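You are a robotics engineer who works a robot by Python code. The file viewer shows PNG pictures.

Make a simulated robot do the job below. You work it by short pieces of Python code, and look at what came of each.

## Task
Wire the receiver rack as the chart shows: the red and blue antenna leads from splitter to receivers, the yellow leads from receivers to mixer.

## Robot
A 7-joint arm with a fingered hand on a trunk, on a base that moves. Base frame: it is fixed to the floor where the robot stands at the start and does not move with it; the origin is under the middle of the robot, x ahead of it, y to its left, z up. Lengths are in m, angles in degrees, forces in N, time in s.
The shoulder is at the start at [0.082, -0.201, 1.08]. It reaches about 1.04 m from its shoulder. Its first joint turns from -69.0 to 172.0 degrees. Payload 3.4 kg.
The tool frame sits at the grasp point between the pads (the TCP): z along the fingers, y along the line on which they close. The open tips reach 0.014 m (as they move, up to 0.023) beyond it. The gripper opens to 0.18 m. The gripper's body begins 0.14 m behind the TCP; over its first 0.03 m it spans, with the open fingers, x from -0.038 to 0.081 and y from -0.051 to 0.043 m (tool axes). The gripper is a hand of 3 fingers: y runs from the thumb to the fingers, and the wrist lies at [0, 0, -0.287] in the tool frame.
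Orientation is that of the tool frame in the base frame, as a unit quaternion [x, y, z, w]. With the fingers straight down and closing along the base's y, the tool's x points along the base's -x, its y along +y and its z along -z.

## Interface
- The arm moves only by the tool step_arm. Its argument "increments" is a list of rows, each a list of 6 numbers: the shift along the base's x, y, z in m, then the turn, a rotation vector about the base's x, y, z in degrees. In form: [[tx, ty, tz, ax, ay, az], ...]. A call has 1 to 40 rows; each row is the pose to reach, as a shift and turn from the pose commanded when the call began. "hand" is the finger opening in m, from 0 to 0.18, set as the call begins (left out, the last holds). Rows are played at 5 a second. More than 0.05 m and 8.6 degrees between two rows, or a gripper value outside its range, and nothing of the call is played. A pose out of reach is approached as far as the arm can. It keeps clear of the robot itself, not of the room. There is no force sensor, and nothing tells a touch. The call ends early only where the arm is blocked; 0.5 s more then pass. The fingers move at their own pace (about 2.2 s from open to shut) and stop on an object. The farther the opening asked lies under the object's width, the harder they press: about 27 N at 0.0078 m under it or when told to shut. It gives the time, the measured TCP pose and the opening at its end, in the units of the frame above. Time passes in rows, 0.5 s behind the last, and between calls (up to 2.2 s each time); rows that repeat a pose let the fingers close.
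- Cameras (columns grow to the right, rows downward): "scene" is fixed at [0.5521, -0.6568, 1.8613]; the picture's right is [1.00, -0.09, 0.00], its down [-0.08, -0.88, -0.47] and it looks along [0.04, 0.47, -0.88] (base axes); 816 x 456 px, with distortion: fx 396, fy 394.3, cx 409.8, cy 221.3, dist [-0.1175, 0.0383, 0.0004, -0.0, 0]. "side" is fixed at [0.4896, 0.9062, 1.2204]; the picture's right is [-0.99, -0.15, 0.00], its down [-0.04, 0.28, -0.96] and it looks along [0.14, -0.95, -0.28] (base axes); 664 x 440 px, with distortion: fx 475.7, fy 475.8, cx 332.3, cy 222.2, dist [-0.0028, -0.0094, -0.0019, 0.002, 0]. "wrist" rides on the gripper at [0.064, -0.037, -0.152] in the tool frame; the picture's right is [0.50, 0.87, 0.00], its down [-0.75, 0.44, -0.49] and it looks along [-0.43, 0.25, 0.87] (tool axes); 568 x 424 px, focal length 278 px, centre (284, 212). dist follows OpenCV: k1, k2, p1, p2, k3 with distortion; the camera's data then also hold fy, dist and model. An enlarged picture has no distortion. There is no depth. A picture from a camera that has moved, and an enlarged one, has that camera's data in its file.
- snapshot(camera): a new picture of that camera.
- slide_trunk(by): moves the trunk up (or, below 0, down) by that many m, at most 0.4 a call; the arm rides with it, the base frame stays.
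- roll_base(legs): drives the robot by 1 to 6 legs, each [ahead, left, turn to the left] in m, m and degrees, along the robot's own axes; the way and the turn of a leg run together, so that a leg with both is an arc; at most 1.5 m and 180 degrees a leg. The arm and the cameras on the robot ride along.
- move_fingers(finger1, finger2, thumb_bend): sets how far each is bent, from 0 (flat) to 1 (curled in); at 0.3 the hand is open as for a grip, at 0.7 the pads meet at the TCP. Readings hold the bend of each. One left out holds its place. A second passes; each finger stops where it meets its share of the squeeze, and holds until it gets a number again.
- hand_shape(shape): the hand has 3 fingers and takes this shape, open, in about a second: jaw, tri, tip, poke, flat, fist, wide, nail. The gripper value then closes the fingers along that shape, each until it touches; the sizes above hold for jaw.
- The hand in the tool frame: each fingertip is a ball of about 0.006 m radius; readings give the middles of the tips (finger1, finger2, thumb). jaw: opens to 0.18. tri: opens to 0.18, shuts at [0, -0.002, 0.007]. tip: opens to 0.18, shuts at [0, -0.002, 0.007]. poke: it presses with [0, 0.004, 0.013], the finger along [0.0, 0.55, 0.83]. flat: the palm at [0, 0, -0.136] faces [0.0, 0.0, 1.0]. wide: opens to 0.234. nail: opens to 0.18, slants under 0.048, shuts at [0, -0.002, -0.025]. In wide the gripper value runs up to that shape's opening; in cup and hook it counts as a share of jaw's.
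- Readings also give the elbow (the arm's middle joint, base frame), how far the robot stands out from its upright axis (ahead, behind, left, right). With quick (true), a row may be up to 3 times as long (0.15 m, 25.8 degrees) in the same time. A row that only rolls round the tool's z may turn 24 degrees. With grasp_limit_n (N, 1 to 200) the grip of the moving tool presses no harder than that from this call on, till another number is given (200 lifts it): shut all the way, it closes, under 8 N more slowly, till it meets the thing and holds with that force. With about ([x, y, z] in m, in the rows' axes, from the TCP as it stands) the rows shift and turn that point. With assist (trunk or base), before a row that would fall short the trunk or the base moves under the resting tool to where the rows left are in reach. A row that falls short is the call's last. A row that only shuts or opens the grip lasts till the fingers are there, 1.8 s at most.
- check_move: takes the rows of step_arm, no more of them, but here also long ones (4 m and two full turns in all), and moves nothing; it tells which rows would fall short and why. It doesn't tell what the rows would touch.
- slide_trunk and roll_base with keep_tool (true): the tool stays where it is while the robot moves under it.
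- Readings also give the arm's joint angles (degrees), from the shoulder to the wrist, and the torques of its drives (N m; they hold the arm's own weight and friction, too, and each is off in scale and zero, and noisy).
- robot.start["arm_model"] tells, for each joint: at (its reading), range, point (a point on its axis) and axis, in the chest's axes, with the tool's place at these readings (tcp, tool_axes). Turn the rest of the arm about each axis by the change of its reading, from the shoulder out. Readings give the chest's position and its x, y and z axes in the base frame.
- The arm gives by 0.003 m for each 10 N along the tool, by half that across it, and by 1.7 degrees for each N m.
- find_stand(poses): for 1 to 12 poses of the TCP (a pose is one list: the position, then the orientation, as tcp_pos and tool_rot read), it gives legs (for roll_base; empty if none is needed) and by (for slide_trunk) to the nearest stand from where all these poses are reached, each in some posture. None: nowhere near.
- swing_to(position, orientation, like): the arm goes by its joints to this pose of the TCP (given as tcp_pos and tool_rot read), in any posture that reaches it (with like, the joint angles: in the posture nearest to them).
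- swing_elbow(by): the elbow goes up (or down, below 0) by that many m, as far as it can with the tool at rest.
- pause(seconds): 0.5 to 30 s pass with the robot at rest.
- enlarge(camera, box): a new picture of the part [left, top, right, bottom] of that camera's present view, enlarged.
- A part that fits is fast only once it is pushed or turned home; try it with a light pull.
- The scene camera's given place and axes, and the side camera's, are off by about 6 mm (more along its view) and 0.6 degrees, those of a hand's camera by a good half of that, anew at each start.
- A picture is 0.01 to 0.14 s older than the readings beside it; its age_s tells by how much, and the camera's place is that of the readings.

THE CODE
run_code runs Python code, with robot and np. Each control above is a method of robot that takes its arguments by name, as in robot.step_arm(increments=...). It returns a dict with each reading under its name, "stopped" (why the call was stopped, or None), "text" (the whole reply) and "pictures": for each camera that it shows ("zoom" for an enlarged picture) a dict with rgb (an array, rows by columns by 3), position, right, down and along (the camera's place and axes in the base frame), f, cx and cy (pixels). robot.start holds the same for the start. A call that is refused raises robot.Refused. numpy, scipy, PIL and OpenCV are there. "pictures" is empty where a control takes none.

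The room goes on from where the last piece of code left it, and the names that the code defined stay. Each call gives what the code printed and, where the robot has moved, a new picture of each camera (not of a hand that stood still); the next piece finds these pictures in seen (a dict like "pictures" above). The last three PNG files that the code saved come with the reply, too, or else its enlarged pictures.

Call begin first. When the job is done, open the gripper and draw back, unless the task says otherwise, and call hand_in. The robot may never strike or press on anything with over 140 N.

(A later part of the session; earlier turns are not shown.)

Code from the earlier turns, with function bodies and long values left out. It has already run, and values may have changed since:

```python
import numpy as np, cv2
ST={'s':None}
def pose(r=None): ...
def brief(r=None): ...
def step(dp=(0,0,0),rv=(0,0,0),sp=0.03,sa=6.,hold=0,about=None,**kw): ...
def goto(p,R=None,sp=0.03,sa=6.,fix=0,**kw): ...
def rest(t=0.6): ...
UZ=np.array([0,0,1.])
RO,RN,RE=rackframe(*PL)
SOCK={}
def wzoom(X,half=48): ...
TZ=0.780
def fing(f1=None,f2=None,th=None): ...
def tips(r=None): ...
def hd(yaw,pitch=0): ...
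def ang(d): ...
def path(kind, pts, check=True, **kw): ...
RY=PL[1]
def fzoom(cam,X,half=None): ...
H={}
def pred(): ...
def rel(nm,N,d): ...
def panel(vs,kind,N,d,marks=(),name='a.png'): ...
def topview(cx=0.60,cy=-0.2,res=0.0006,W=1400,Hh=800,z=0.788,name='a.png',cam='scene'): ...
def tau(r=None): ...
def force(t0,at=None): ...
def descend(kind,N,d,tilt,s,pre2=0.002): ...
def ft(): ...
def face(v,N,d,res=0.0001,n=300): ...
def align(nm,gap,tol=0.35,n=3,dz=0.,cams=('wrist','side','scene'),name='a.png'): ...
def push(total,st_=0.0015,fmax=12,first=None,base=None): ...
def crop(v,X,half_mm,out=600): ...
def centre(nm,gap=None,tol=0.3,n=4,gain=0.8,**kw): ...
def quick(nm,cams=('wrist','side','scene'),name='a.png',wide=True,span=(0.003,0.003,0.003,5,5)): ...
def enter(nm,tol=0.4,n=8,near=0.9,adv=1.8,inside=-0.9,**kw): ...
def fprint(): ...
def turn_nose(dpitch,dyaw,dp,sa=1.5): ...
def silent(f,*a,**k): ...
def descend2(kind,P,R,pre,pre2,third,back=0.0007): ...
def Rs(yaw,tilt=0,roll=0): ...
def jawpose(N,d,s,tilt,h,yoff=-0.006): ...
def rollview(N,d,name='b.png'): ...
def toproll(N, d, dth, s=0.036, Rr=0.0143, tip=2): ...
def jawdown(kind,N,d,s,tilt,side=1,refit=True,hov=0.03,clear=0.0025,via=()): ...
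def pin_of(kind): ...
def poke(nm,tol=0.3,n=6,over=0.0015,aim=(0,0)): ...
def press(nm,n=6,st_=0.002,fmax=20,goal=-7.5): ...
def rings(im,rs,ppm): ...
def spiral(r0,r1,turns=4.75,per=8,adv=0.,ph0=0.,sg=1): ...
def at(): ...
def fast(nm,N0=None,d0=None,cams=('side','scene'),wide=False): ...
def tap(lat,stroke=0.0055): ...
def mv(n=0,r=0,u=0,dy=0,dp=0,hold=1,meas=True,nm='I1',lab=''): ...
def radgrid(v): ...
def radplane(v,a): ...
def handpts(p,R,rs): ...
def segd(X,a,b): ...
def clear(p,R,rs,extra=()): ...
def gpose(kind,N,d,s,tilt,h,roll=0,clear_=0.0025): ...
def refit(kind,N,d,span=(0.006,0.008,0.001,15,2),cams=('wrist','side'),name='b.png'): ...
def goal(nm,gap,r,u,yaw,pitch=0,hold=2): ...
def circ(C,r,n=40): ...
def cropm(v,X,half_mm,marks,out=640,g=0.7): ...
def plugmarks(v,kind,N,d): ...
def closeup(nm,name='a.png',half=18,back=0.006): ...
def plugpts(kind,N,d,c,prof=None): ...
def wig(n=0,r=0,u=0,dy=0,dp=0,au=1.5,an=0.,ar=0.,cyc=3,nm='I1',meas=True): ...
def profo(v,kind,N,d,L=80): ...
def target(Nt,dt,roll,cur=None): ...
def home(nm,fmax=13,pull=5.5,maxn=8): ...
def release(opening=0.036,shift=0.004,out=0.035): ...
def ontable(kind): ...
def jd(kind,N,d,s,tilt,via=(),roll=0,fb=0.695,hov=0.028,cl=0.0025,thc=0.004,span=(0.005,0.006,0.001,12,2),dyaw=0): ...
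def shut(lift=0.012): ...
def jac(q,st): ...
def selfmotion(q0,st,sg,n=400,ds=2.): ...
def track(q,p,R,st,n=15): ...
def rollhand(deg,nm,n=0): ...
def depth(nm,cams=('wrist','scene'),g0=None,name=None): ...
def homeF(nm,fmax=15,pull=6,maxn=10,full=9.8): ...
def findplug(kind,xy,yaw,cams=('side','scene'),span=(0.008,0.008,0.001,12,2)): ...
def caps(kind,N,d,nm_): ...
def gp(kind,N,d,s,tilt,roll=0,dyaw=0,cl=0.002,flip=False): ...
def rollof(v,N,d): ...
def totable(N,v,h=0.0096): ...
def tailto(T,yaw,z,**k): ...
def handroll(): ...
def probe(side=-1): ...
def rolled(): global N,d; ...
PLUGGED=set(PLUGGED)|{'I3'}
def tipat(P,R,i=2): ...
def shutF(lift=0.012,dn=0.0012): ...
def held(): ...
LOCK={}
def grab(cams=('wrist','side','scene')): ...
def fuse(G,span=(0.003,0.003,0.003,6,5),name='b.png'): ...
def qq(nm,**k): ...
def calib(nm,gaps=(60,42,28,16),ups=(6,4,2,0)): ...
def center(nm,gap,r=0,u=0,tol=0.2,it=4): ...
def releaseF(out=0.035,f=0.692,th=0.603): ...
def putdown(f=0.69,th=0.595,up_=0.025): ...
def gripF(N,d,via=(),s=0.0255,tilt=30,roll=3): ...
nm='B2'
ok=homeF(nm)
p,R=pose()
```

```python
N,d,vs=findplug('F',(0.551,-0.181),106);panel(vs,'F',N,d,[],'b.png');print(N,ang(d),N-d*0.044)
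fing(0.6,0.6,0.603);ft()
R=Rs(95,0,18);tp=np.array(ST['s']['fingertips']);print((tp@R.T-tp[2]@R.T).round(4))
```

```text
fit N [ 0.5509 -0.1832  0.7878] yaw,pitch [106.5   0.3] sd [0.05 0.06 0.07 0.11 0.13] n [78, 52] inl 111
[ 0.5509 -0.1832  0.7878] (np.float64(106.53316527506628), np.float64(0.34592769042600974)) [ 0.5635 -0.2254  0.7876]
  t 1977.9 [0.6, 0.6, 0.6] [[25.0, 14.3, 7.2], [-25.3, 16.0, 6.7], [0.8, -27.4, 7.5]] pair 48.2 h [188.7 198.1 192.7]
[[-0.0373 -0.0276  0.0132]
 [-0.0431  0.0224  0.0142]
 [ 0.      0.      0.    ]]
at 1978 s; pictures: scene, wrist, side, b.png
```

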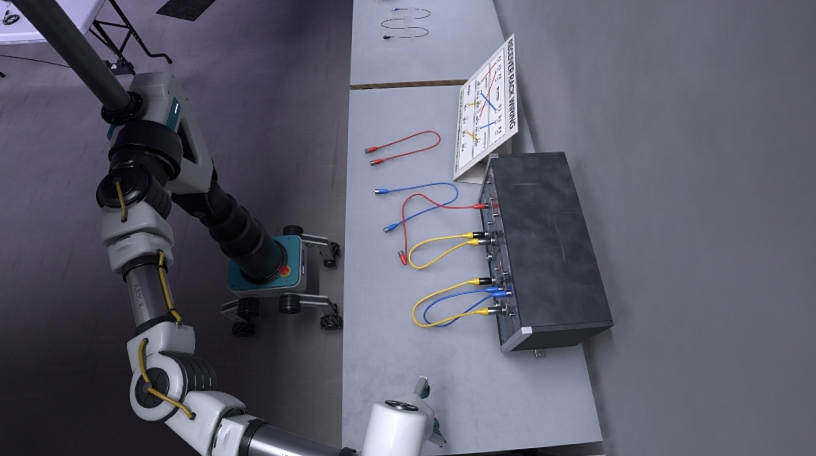

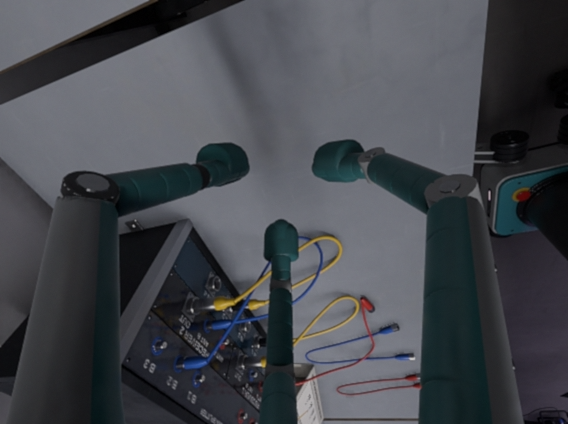

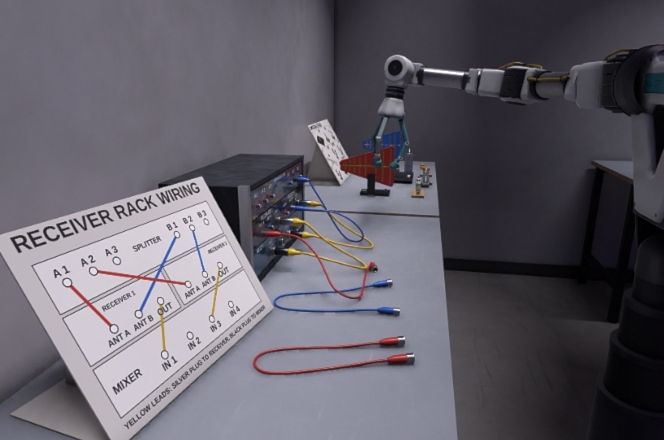

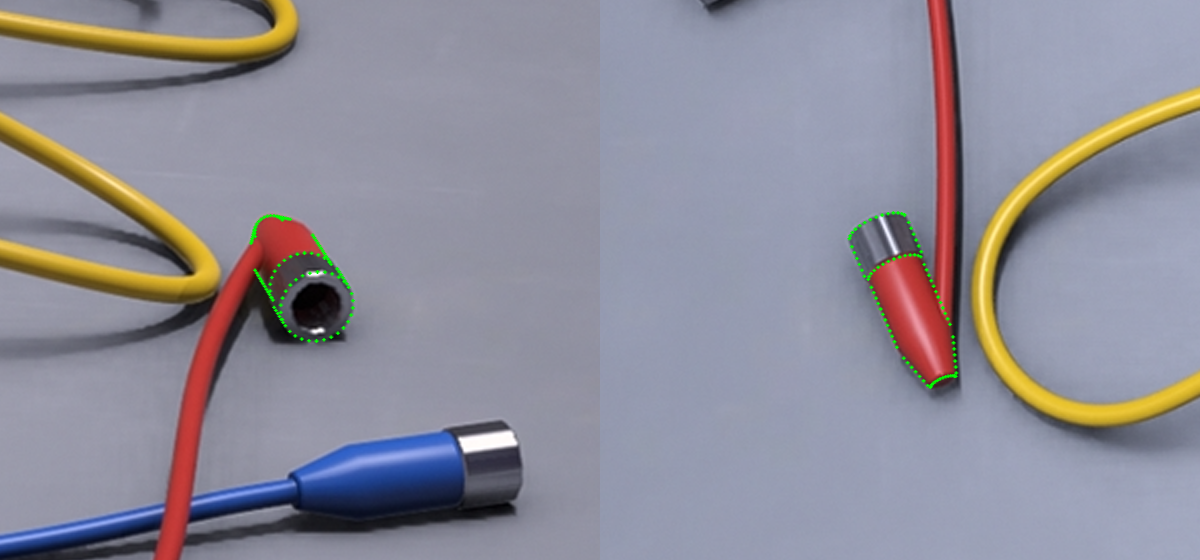

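```python
fing(0.52,0.52,0.603);ft()
R=Rs(115,0,18);T0=N-d*0.044;Pw=np.array([0.5665,-0.1815,TZ+0.06])
r=path('0',[([0.52,-0.45,0.95],Rs(70,0,10)),(tipat(Pw+[0,0,0.04],R),R),(tipat(Pw,R),R)]);brief()
goto(tipat(Pw-[0,0,0.034],R),R,sp=0.008,hold=1);rest();print(tips().round(4))
z=wzoom(N-d*0.01,80);panel([z,fzoom('side',N-d*0.01)],'F',N,d,[tips()],'a.png')
```

```text
t 1978.8 [0.52, 0.52, 0.6] [[39.4, 23.1, 6.8], [-41.5, 22.7, 6.7], [0.8, -27.4, 7.5]] pair 63.6 h [186.6 200.9 192.7]
t 1983.6 tcp [0.5441, -0.1906, 0.8565] q [82.3, 34.4, -87.9, 72.0, -93.2, 101.6, 12.8] bend [0.52, 0.52, 0.6] stopped None
[[ 0.54   -0.2356  0.8228]
 [ 0.5065 -0.1619  0.8226]
 [ 0.5673 -0.1805  0.8065]]
at 1987 s; pictures: scene, wrist, side, a.png
```

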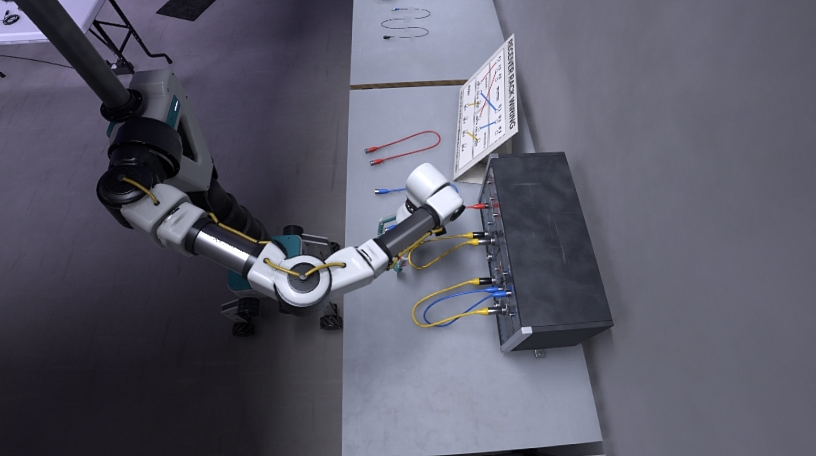

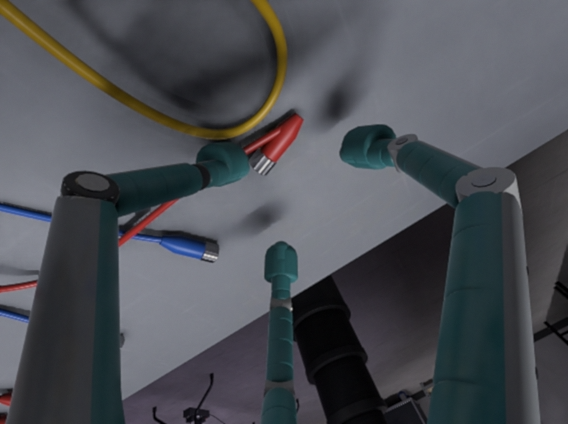

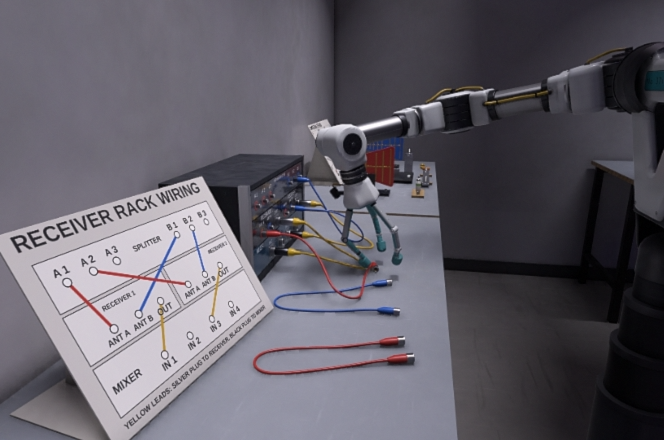

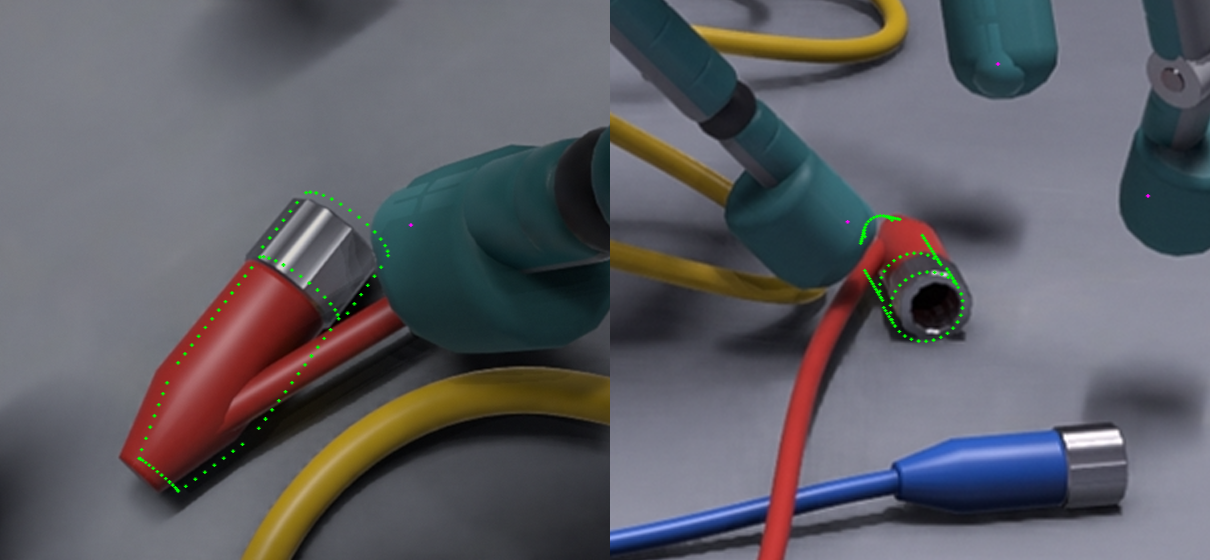

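```python
t0=tau()
T0=np.array([0.562,-0.2255])
def thumbto(xy,h,yaw,sp=0.003):
    R=Rs(yaw,0,18);goto(tipat([xy[0],xy[1],TZ+h],R),R,sp=sp,hold=1);F=force(t0);print(tips()[2].round(4),F.round(1));return F
thumbto((0.5645,-0.186),0.0265,115)
thumbto((0.5645,-0.186),0.0195,115,sp=0.002)
thumbto((0.552,-0.187),0.0185,115)
rest();z=wzoom(N-d*0.01,80);panel([z,fzoom('side',N-d*0.01)],'F',N,d,[tips()],'a.png')
```

```text
[ 0.5637 -0.1862  0.8052] [0.4 0.3 0.3]
[ 0.5649 -0.1863  0.8006] [ 0.  -0.1  0.9]
[ 0.554  -0.1851  0.7977] [ 0.3 -0.1  0.8]
at 1994 s; pictures: scene, wrist, side, a.png
```

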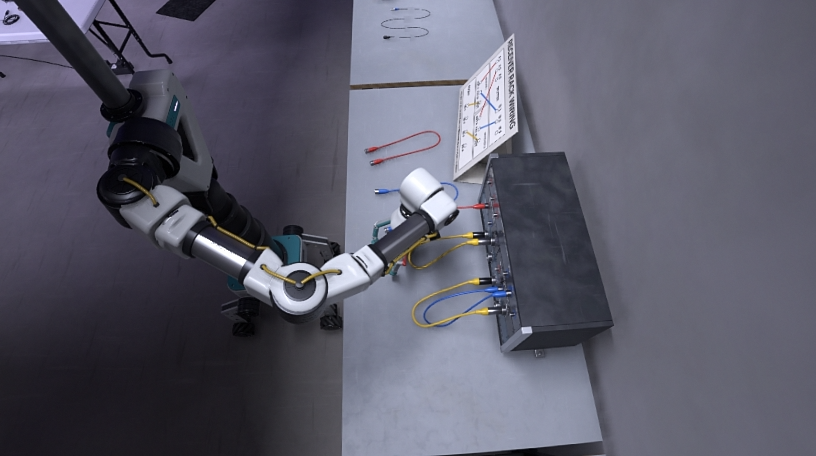

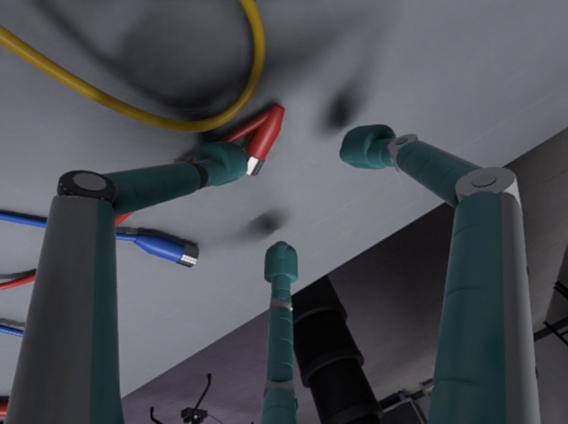

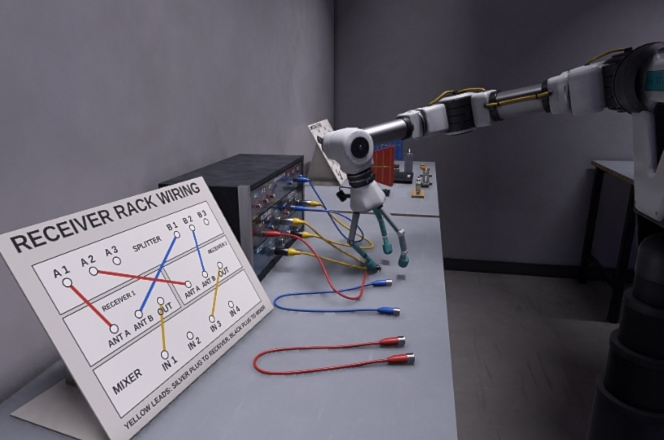

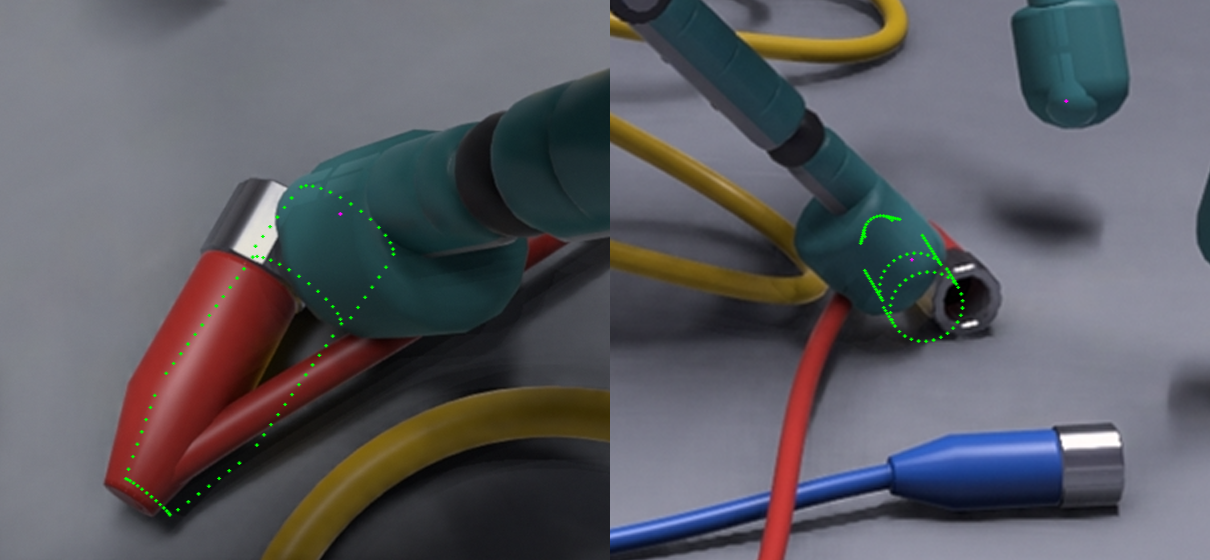

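```python
T0=np.array([0.560,-0.2255])
thumbto((0.549,-0.189),0.0140,118,sp=0.002)
pts=[]
for a in np.arange(115,156,10):
    R=Rs(a+15,0,18);xy=T0+0.037*hd(a)[:2];pts.append((tipat([xy[0],xy[1],TZ+0.014],R),R))
path('0',pts,sp=0.003,sa=5);rest();print(force(t0).round(1),tips().round(4))
c=np.array([*T0,TZ+0.008])+hd(170)*0.02
z=wzoom(c,90);panel([z,fzoom('side',c)],'F',N,d,[tips()],'a.png')
```

```text
[ 0.549  -0.1899  0.794 ] [1.4 1.1 2.4]
[-0.2  0.   1.6] [[ 0.5565 -0.2653  0.8104]
 [ 0.477  -0.2505  0.811 ]
 [ 0.5263 -0.2096  0.7942]]
at 2002 s; pictures: scene, wrist, side, a.png
```

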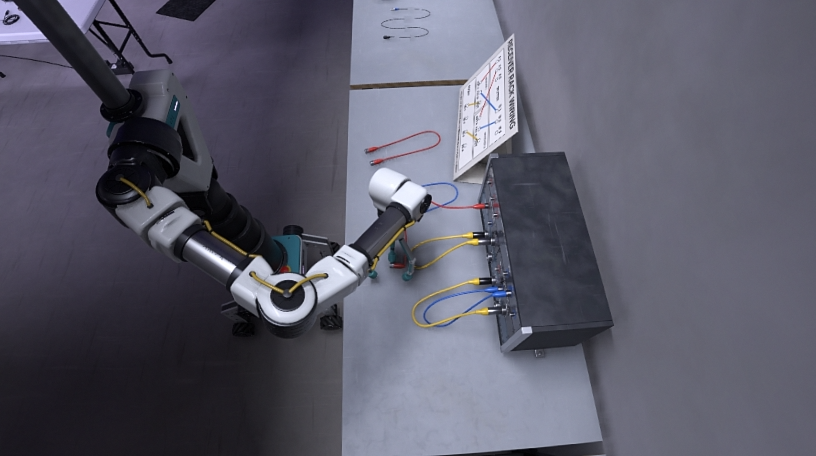

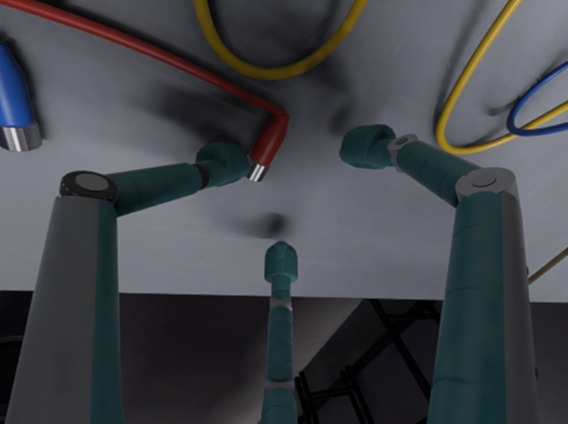

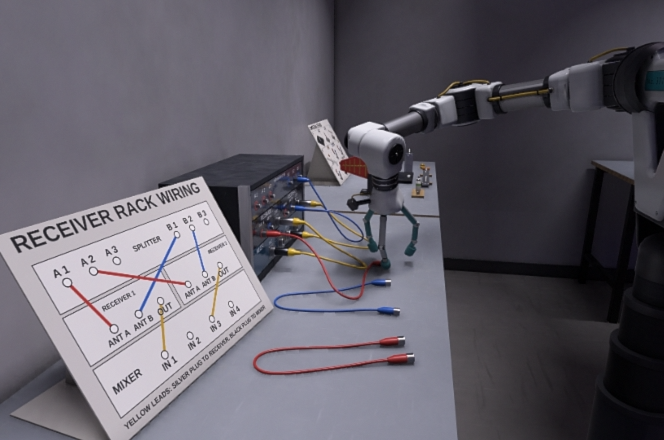

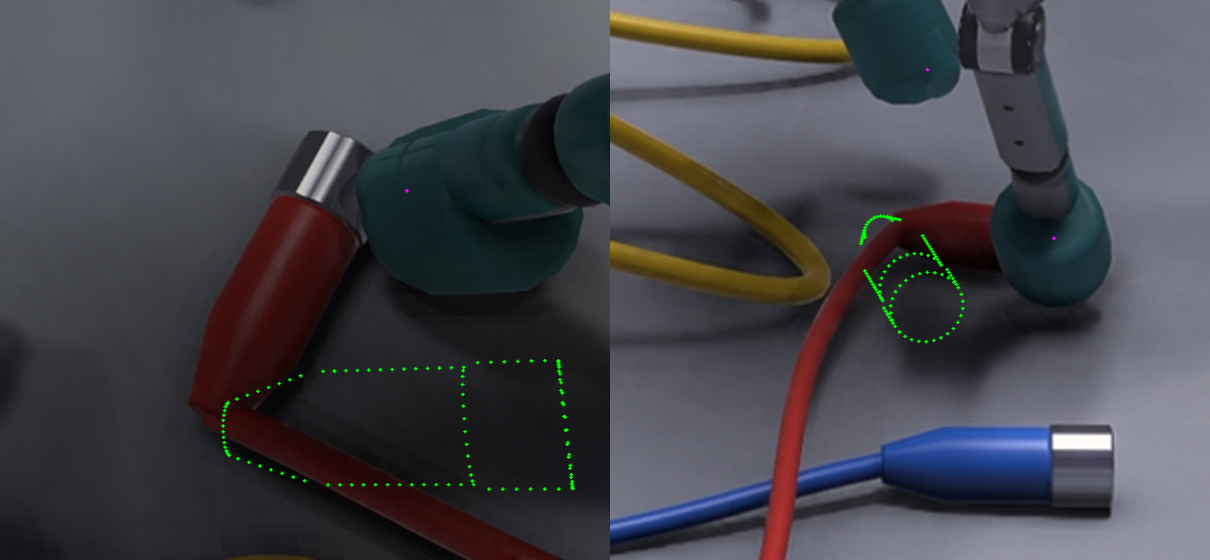

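```python
T0=np.array([0.559,-0.226]);pts=[]
for a in (165,175,185,192):
    R=Rs(min(a+15,200),0,18);xy=T0+0.036*hd(a)[:2];pts.append((tipat([xy[0],xy[1],TZ+0.0145],R),R))
path('0',pts,sp=0.003,sa=5);step([-0.001,0.004,0.03],sp=0.006);rest()
N=np.array([*T0,TZ+0.0078])+hd(208)*0.044
N,d=refit('F',N,hd(208),span=(0.008,0.01,0.001,15,2));print(N,ang(d))
```

```text
fit N [ 0.5245 -0.2484  0.7863] yaw,pitch [-156.3   -0.9] sd [0.08 0.09 0.14 0.27 0.43] n [57, 40] inl 90
[ 0.5245 -0.2484  0.7863] (np.float64(-156.2624206203676), np.float64(-0.8568806633606225))
at 2008 s; pictures: scene, wrist, side, b.png
```

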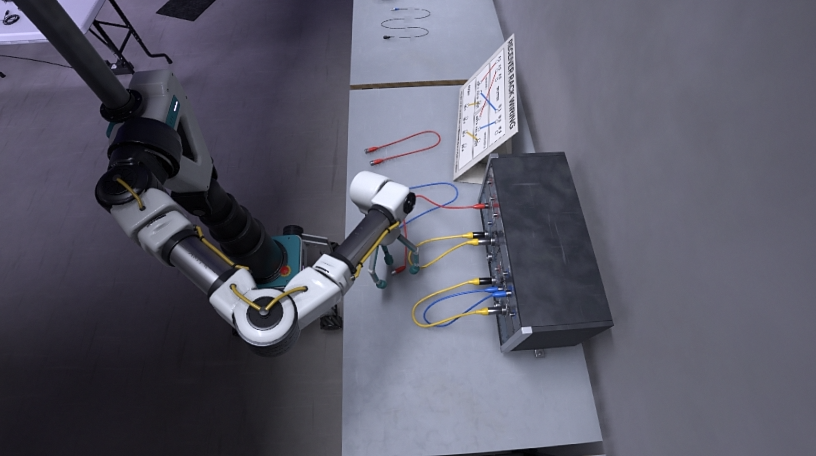

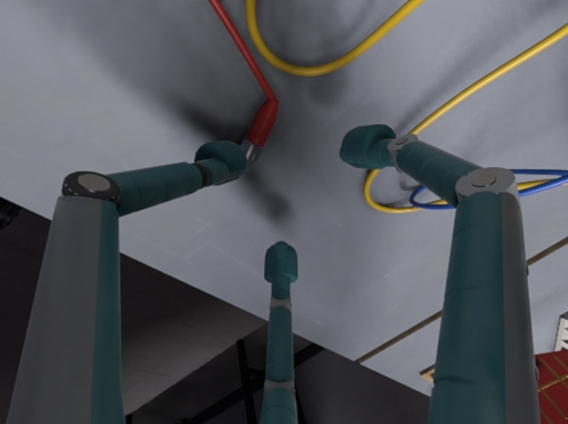

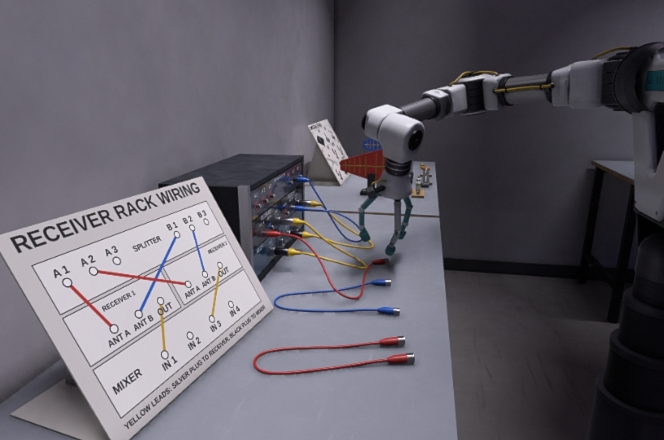

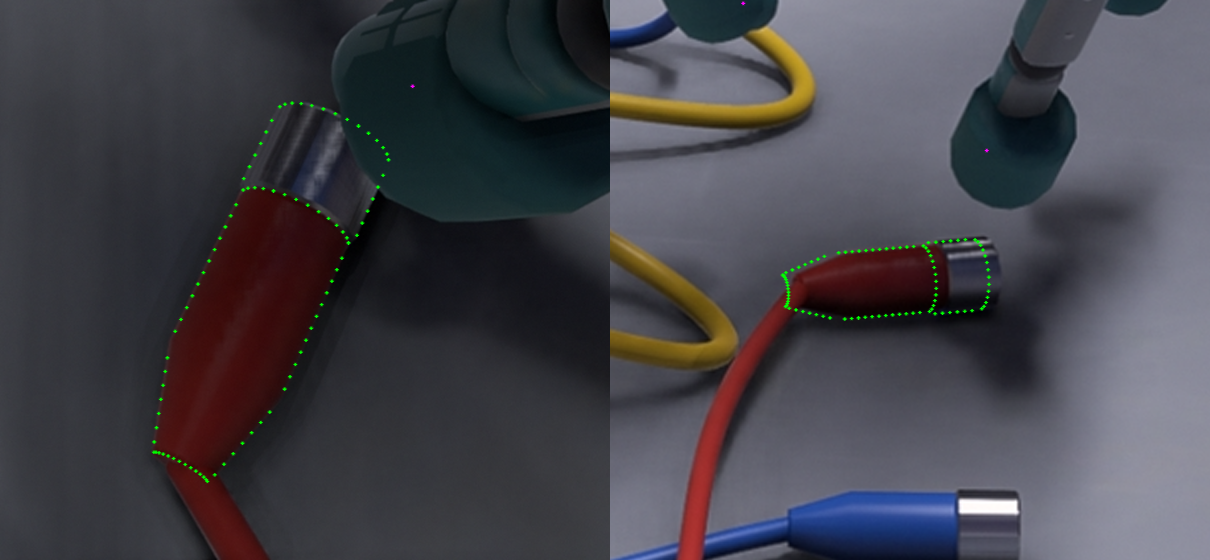

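```python
step([0,0,0.02],sp=0.01)
r=gripF(N,hd(ang(d)[0]));print(r);held()
```

```text
t 2012.9 tcp [0.5564, -0.2473, 0.8271] q [83.4, 27.9, -97.5, 53.1, -91.5, 105.8, -87.1] bend [0.7, 0.7, 0.6] stopped None
fit N [ 0.5237 -0.247   0.7879] yaw,pitch [-156.3   -0.5] sd [0.44 0.27 0.37 0.14 0.34] n [60] inl 65
down 5.6 F [-0.3 -0.1  2.6] tips h [ 7.6 13.   8.3]
fit N [ 0.5241 -0.2471  0.7875] yaw,pitch [-156.5   -0.3] sd [0.48 0.31 0.31 0.19 0.31] n [54] inl 59
  tips (s,left,up) f1 [30.0, 14.2, -0.1] f2 [19.7, 14.6, 5.8] th [25.7, -17.6, 1.4] rel tilt 30.3 t 2021.0
  t 2021.0 [0.7, 0.7, 0.6] [[5.3, 2.9, 7.4], [-6.5, 3.5, 7.5], [0.3, -28.8, 6.7]] pair 32.1 h [ 7.6 13.4  9.1]
  t 2022.6 [0.71, 0.7, 0.63] [[2.6, 1.9, 6.8], [-4.3, 1.7, 7.9], [0.4, -18.5, 6.2]] pair 20.5 h [ 8.7 11.2  9.3]
fit N [ 0.5228 -0.2507  0.7989] yaw,pitch [-157.4   -1.7] sd [0.07 0.11 0.1  0.22 0.24] n [25, 20] inl 44
  tips (s,left,up) f1 [31.5, 10.2, 2.0] f2 [25.0, 10.0, 4.7] th [29.4, -10.2, 2.7] rel tilt 31.6 t 2025.1
  t 2025.1 [0.71, 0.7, 0.63] [[2.6, 1.9, 6.8], [-4.3, 1.7, 7.9], [0.4, -18.5, 6.2]] pair 20.5 h [21.8 24.3 22.4]
(array([ 0.5228, -0.2507,  0.7989]), array([-0.9229, -0.384 , -0.029 ]))
   pair 20.3 t
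at 2025 s; pictures: scene, wrist, side, b.png, a.png
```

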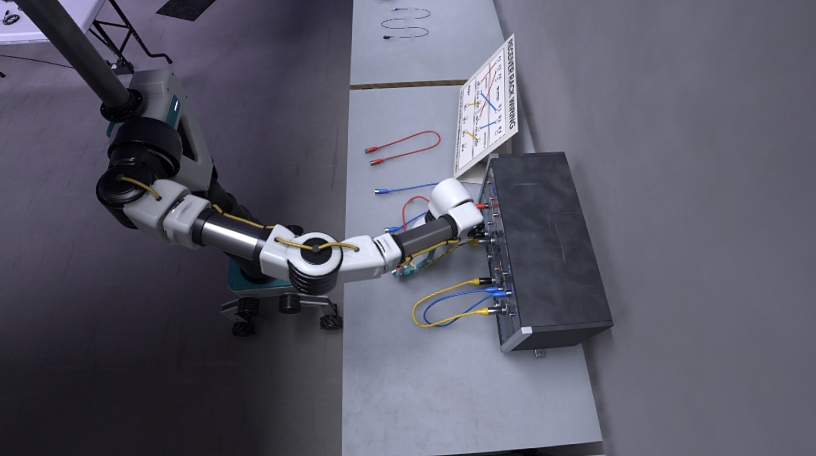

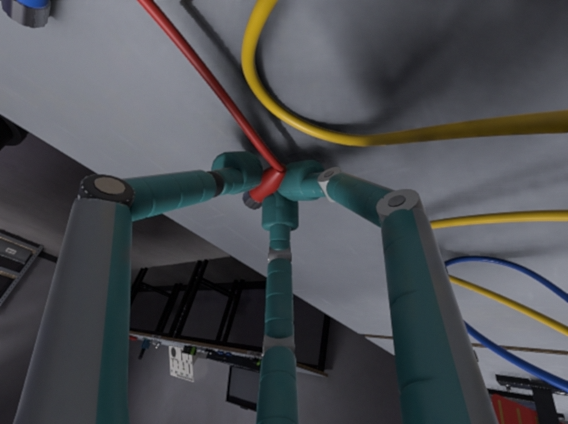

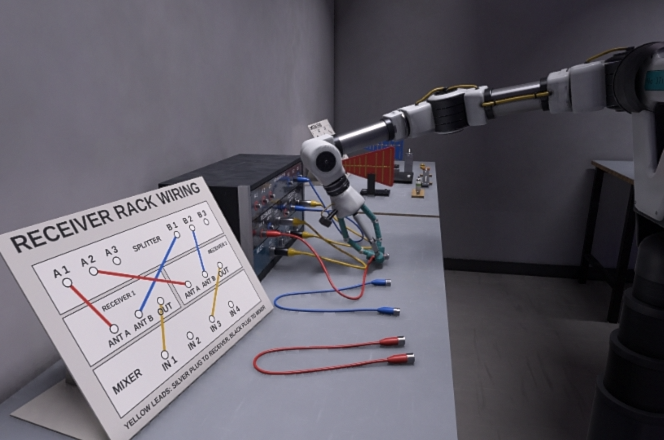

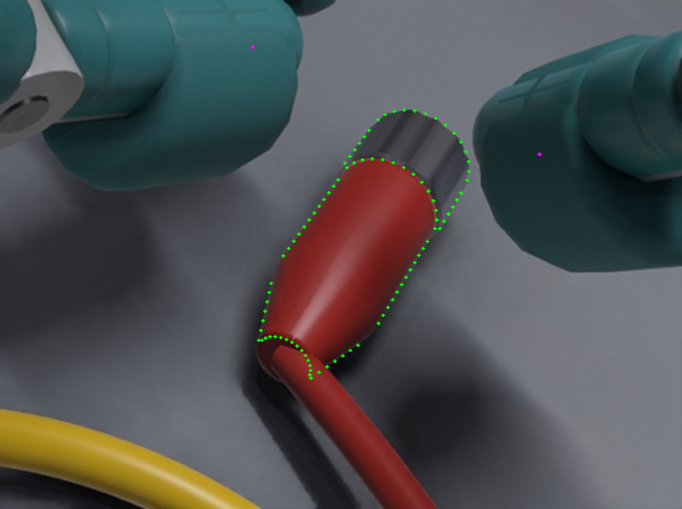

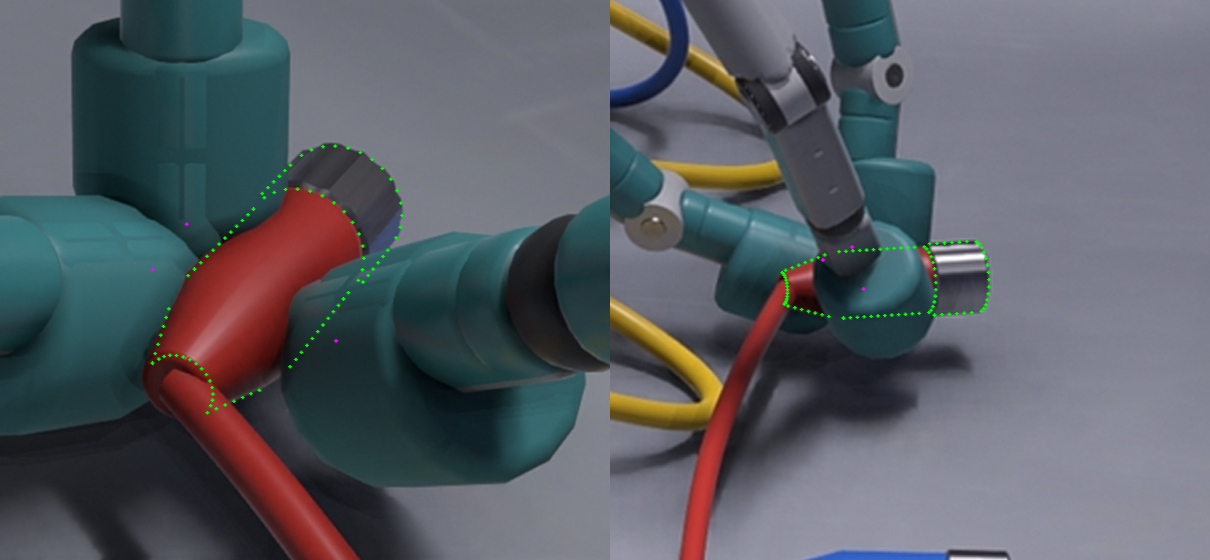

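```python
tailto((0.565,-0.20),203,0.87,sp=0.012,sa=5);held()
tailto((0.59,-0.07),185,0.975,sp=0.012,sa=5);held();rest();brief()
```

```text
pair 20.3 t 
   pair 20.3 t 
t 2032.0 tcp [0.5818, -0.0802, 0.9827] q [96.3, 8.5, -106.4, 35.0, -67.3, 115.1, -69.6] bend [0.71, 0.7, 0.63] stopped None
at 2032 s; pictures: scene, wrist, side
```

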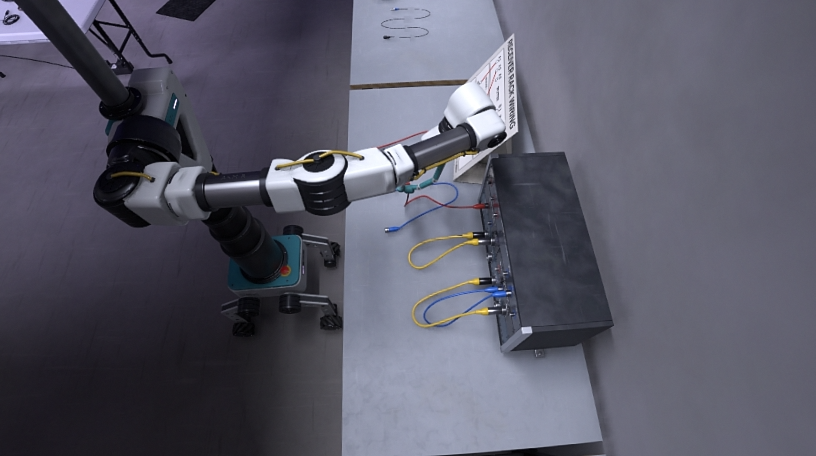

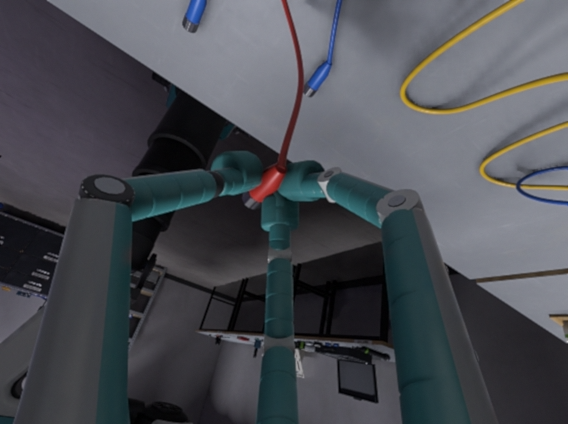

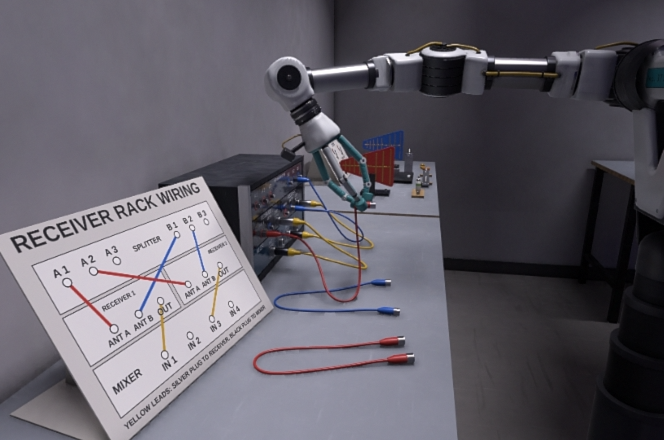

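```python
nm='A1'
tailto((0.62,-0.07),95,0.975,sp=0.012,sa=5);held()
tailto((0.66,-0.075),RY,0.975,sp=0.012,sa=5);held();rest();brief()
LOCK['on']=False
G=[]
for g,u in zip((66,50,36),(6,4,2)):
    N,d=pred();step(SOCK[nm]-RN*g*1e-3+UZ*u*1e-3-N,sp=0.008,hold=1);G.append(grab())
H['G']=G;N,d=fuse(G,span=(0.002,0.002,0.002,3,3));print(rel(nm,N,d))
```

```text
pair 20.2 t 
   pair 20.8 t 
t 2042.3 tcp [0.6709, -0.0664, 0.9831] q [111.7, 31.8, -112.2, 95.3, -104.2, 61.0, 161.3] bend [0.71, 0.71, 0.63] stopped None
fit N [ 0.7619 -0.0808  0.9661] yaw,pitch [-3.8 -0.2] sd [0.04 0.05 0.05 0.14 0.15] n [20, 11, 30, 18, 9, 27, 16, 10, 33] inl 146
  tips (s,left,up) f1 [28.9, 12.3, 0.6] f2 [22.0, 11.2, 4.2] th [25.9, -9.2, 3.0] rel tilt 31.7 t 2048.0
{'right': np.float64(1.82), 'up': np.float64(2.47), 'gap': np.float64(38.5), 'yaw': np.float64(-1.4), 'pitch': np.float64(-0.2)}
at 2048 s; pictures: scene, wrist, side, b.png
```

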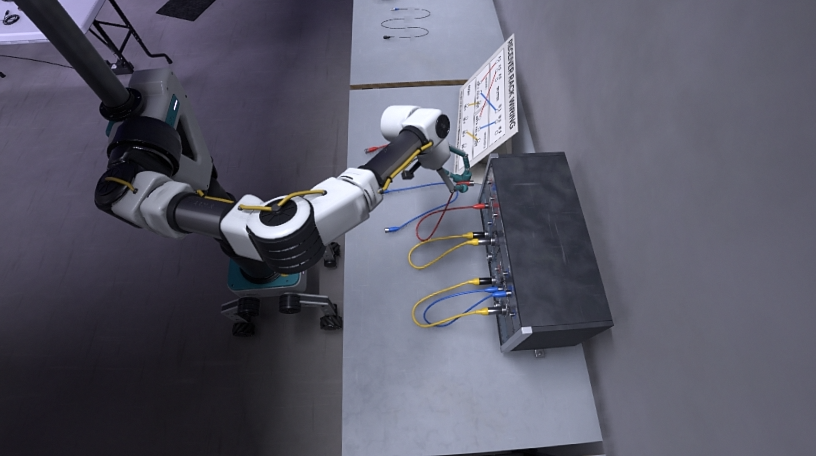

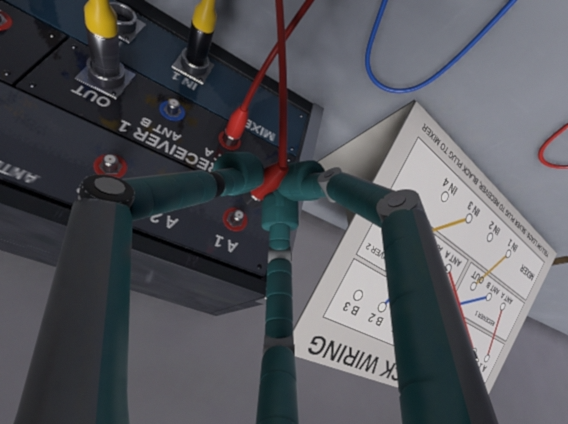

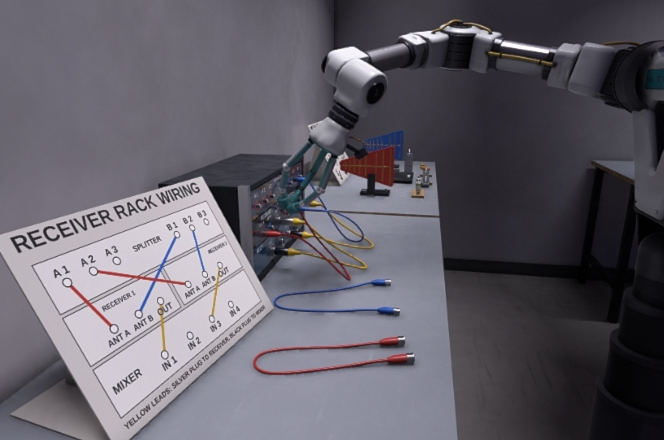

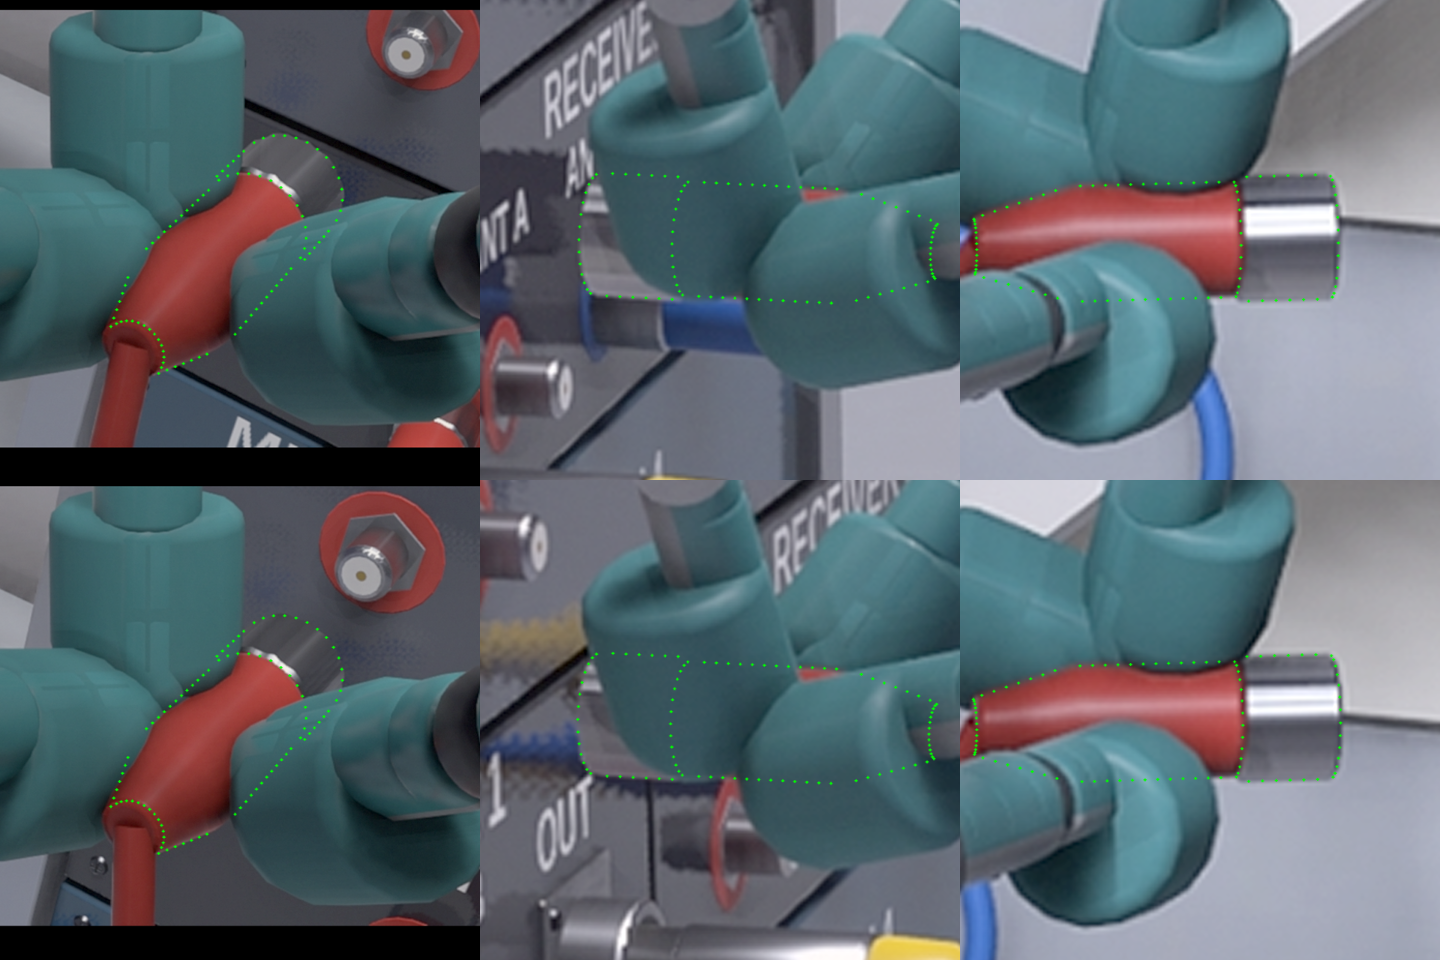

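```python
print([ (j['range']) for j in robot.start['arm_model']['joints']] if 'joints' in robot.start['arm_model'] else robot.start['arm_model'])
for ro in(-10,-5,0,5): print(ro,clear(*target(SOCK[nm]+RN*0.0105,hd(RY),ro),(0.003,0.005,0.018)))
goal(nm,20,0,0.5,0);
e=goal(nm,7,0,0,0); H['t0']=tau()
center(nm,2,tol=.3,it=2); center(nm,0.3,tol=.25,it=2)
closeup(nm,'b.png',half=14,back=0.002);print(clear(*pose(),(0.003,0.005,0.018)),handroll());brief()
```

```text
{'at': [33.99, 143.45, 10.53, 93.57, -31.77, 114.97, 101.56], 'range': [[-66.0, 170.0], [-23.0, 147.0], [-147.0, 147.0], [2.0, 144.0], [-164.0, 164.0], [-115.0, 115.0], [-172.0, 172.0]], 'point': [[0.0176, -0.1209, 0.0008], [0.0176, -0.1959, 0.0012], [-0.0345, -0.2642, 0.0783], [-0.1318, -0.4189, 0.2788], [-0.0561, -0.4164, 0.3694], [0.1194, -0.3066, 0.5105], [0.1309, -0.3071, 0.4567]], 'axis': [[-0.001, -1.0, 0.0046], [-0.8281, -0.0018, -0.5606], [-0.451, -0.592, 0.668], [-0.4788, 0.792, 0.3787], [0.7799, 0.1857, 0.5978], [-0.1948, 0.9796, -0.05], [0.2099, -0.0082, -0.9777]], 'slides': [False, False, False, False, False, False, False], 'tcp': [0.1797, -0.3089, 0.2297], 'tool_axes': [[-0.9777, -0.0006, -0.2099], [0.0011, 1.0, -0.0081], [0.2099, -0.0082, -0.9777]]}
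-10 {'A1': 4.5, 'rack': 4.6, 'A2': 20.7, 'R1A': 60.8}
-5 {'A1': 4.5, 'rack': 4.6, 'A2': 19.6, 'R1A': 59.6}
0 {'A1': 4.5, 'rack': 4.6, 'A2': 18.7, 'R1A': 58.3}
5 {'A1': 4.5, 'rack': 4.6, 'A2': 18.0, 'R1A': 57.1}
goal (20, 0, 0.5, 0)  L {'right': 0.45, 'up': 0.82, 'gap': 19.32, 'yaw': -0.4, 'pitch': 0.1}
goal (7, 0, 0, 0)  L {'right': -0.52, 'up': 0.26, 'gap': 7.81, 'yaw': 0.0, 'pitch': 0.0}
 (np.float64(5.81), np.float64(0.52), np.float64(-0.26), 0, 0) [0.3 0.3 0.3]  L {'right': 0.37, 'up': -0.24, 'gap': 1.54, 'yaw': 0.0, 'pitch': 0.1}
 (np.float64(-0.46), np.float64(-0.37), np.float64(0.24), 0, 0) [ 0.   0.1 -0.2]  L {'right': 0.38, 'up': -0.14, 'gap': 1.56, 'yaw': 0.1, 'pitch': 0.1}
 (np.float64(1.26), np.float64(-0.38), np.float64(0.14), 0, 0) [0.8 0.5 0.7]  L {'right': -0.5, 'up': -0.1, 'gap': 0.32, 'yaw': 0.1, 'pitch': 0.1}
 (np.float64(0.02), np.float64(0.5), np.float64(0.1), 0, 0) [-0.1 -0.1 -0.2]  L {'right': -0.4, 'up': -0.06, 'gap': 0.28, 'yaw': 0.1, 'pitch': 0.1}
{'A1': 12.5, 'rack': 16.0, 'A2': 26.2, 'R1A': 58.1} 3.2
t 2058.5 tcp [0.7701, -0.071, 0.972] q [105.4, 26.2, -110.2, 73.7, -98.4, 55.9, 143.7] bend [0.71, 0.71, 0.63] stopped None
at 2059 s; pictures: scene, wrist, side, b.png
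```

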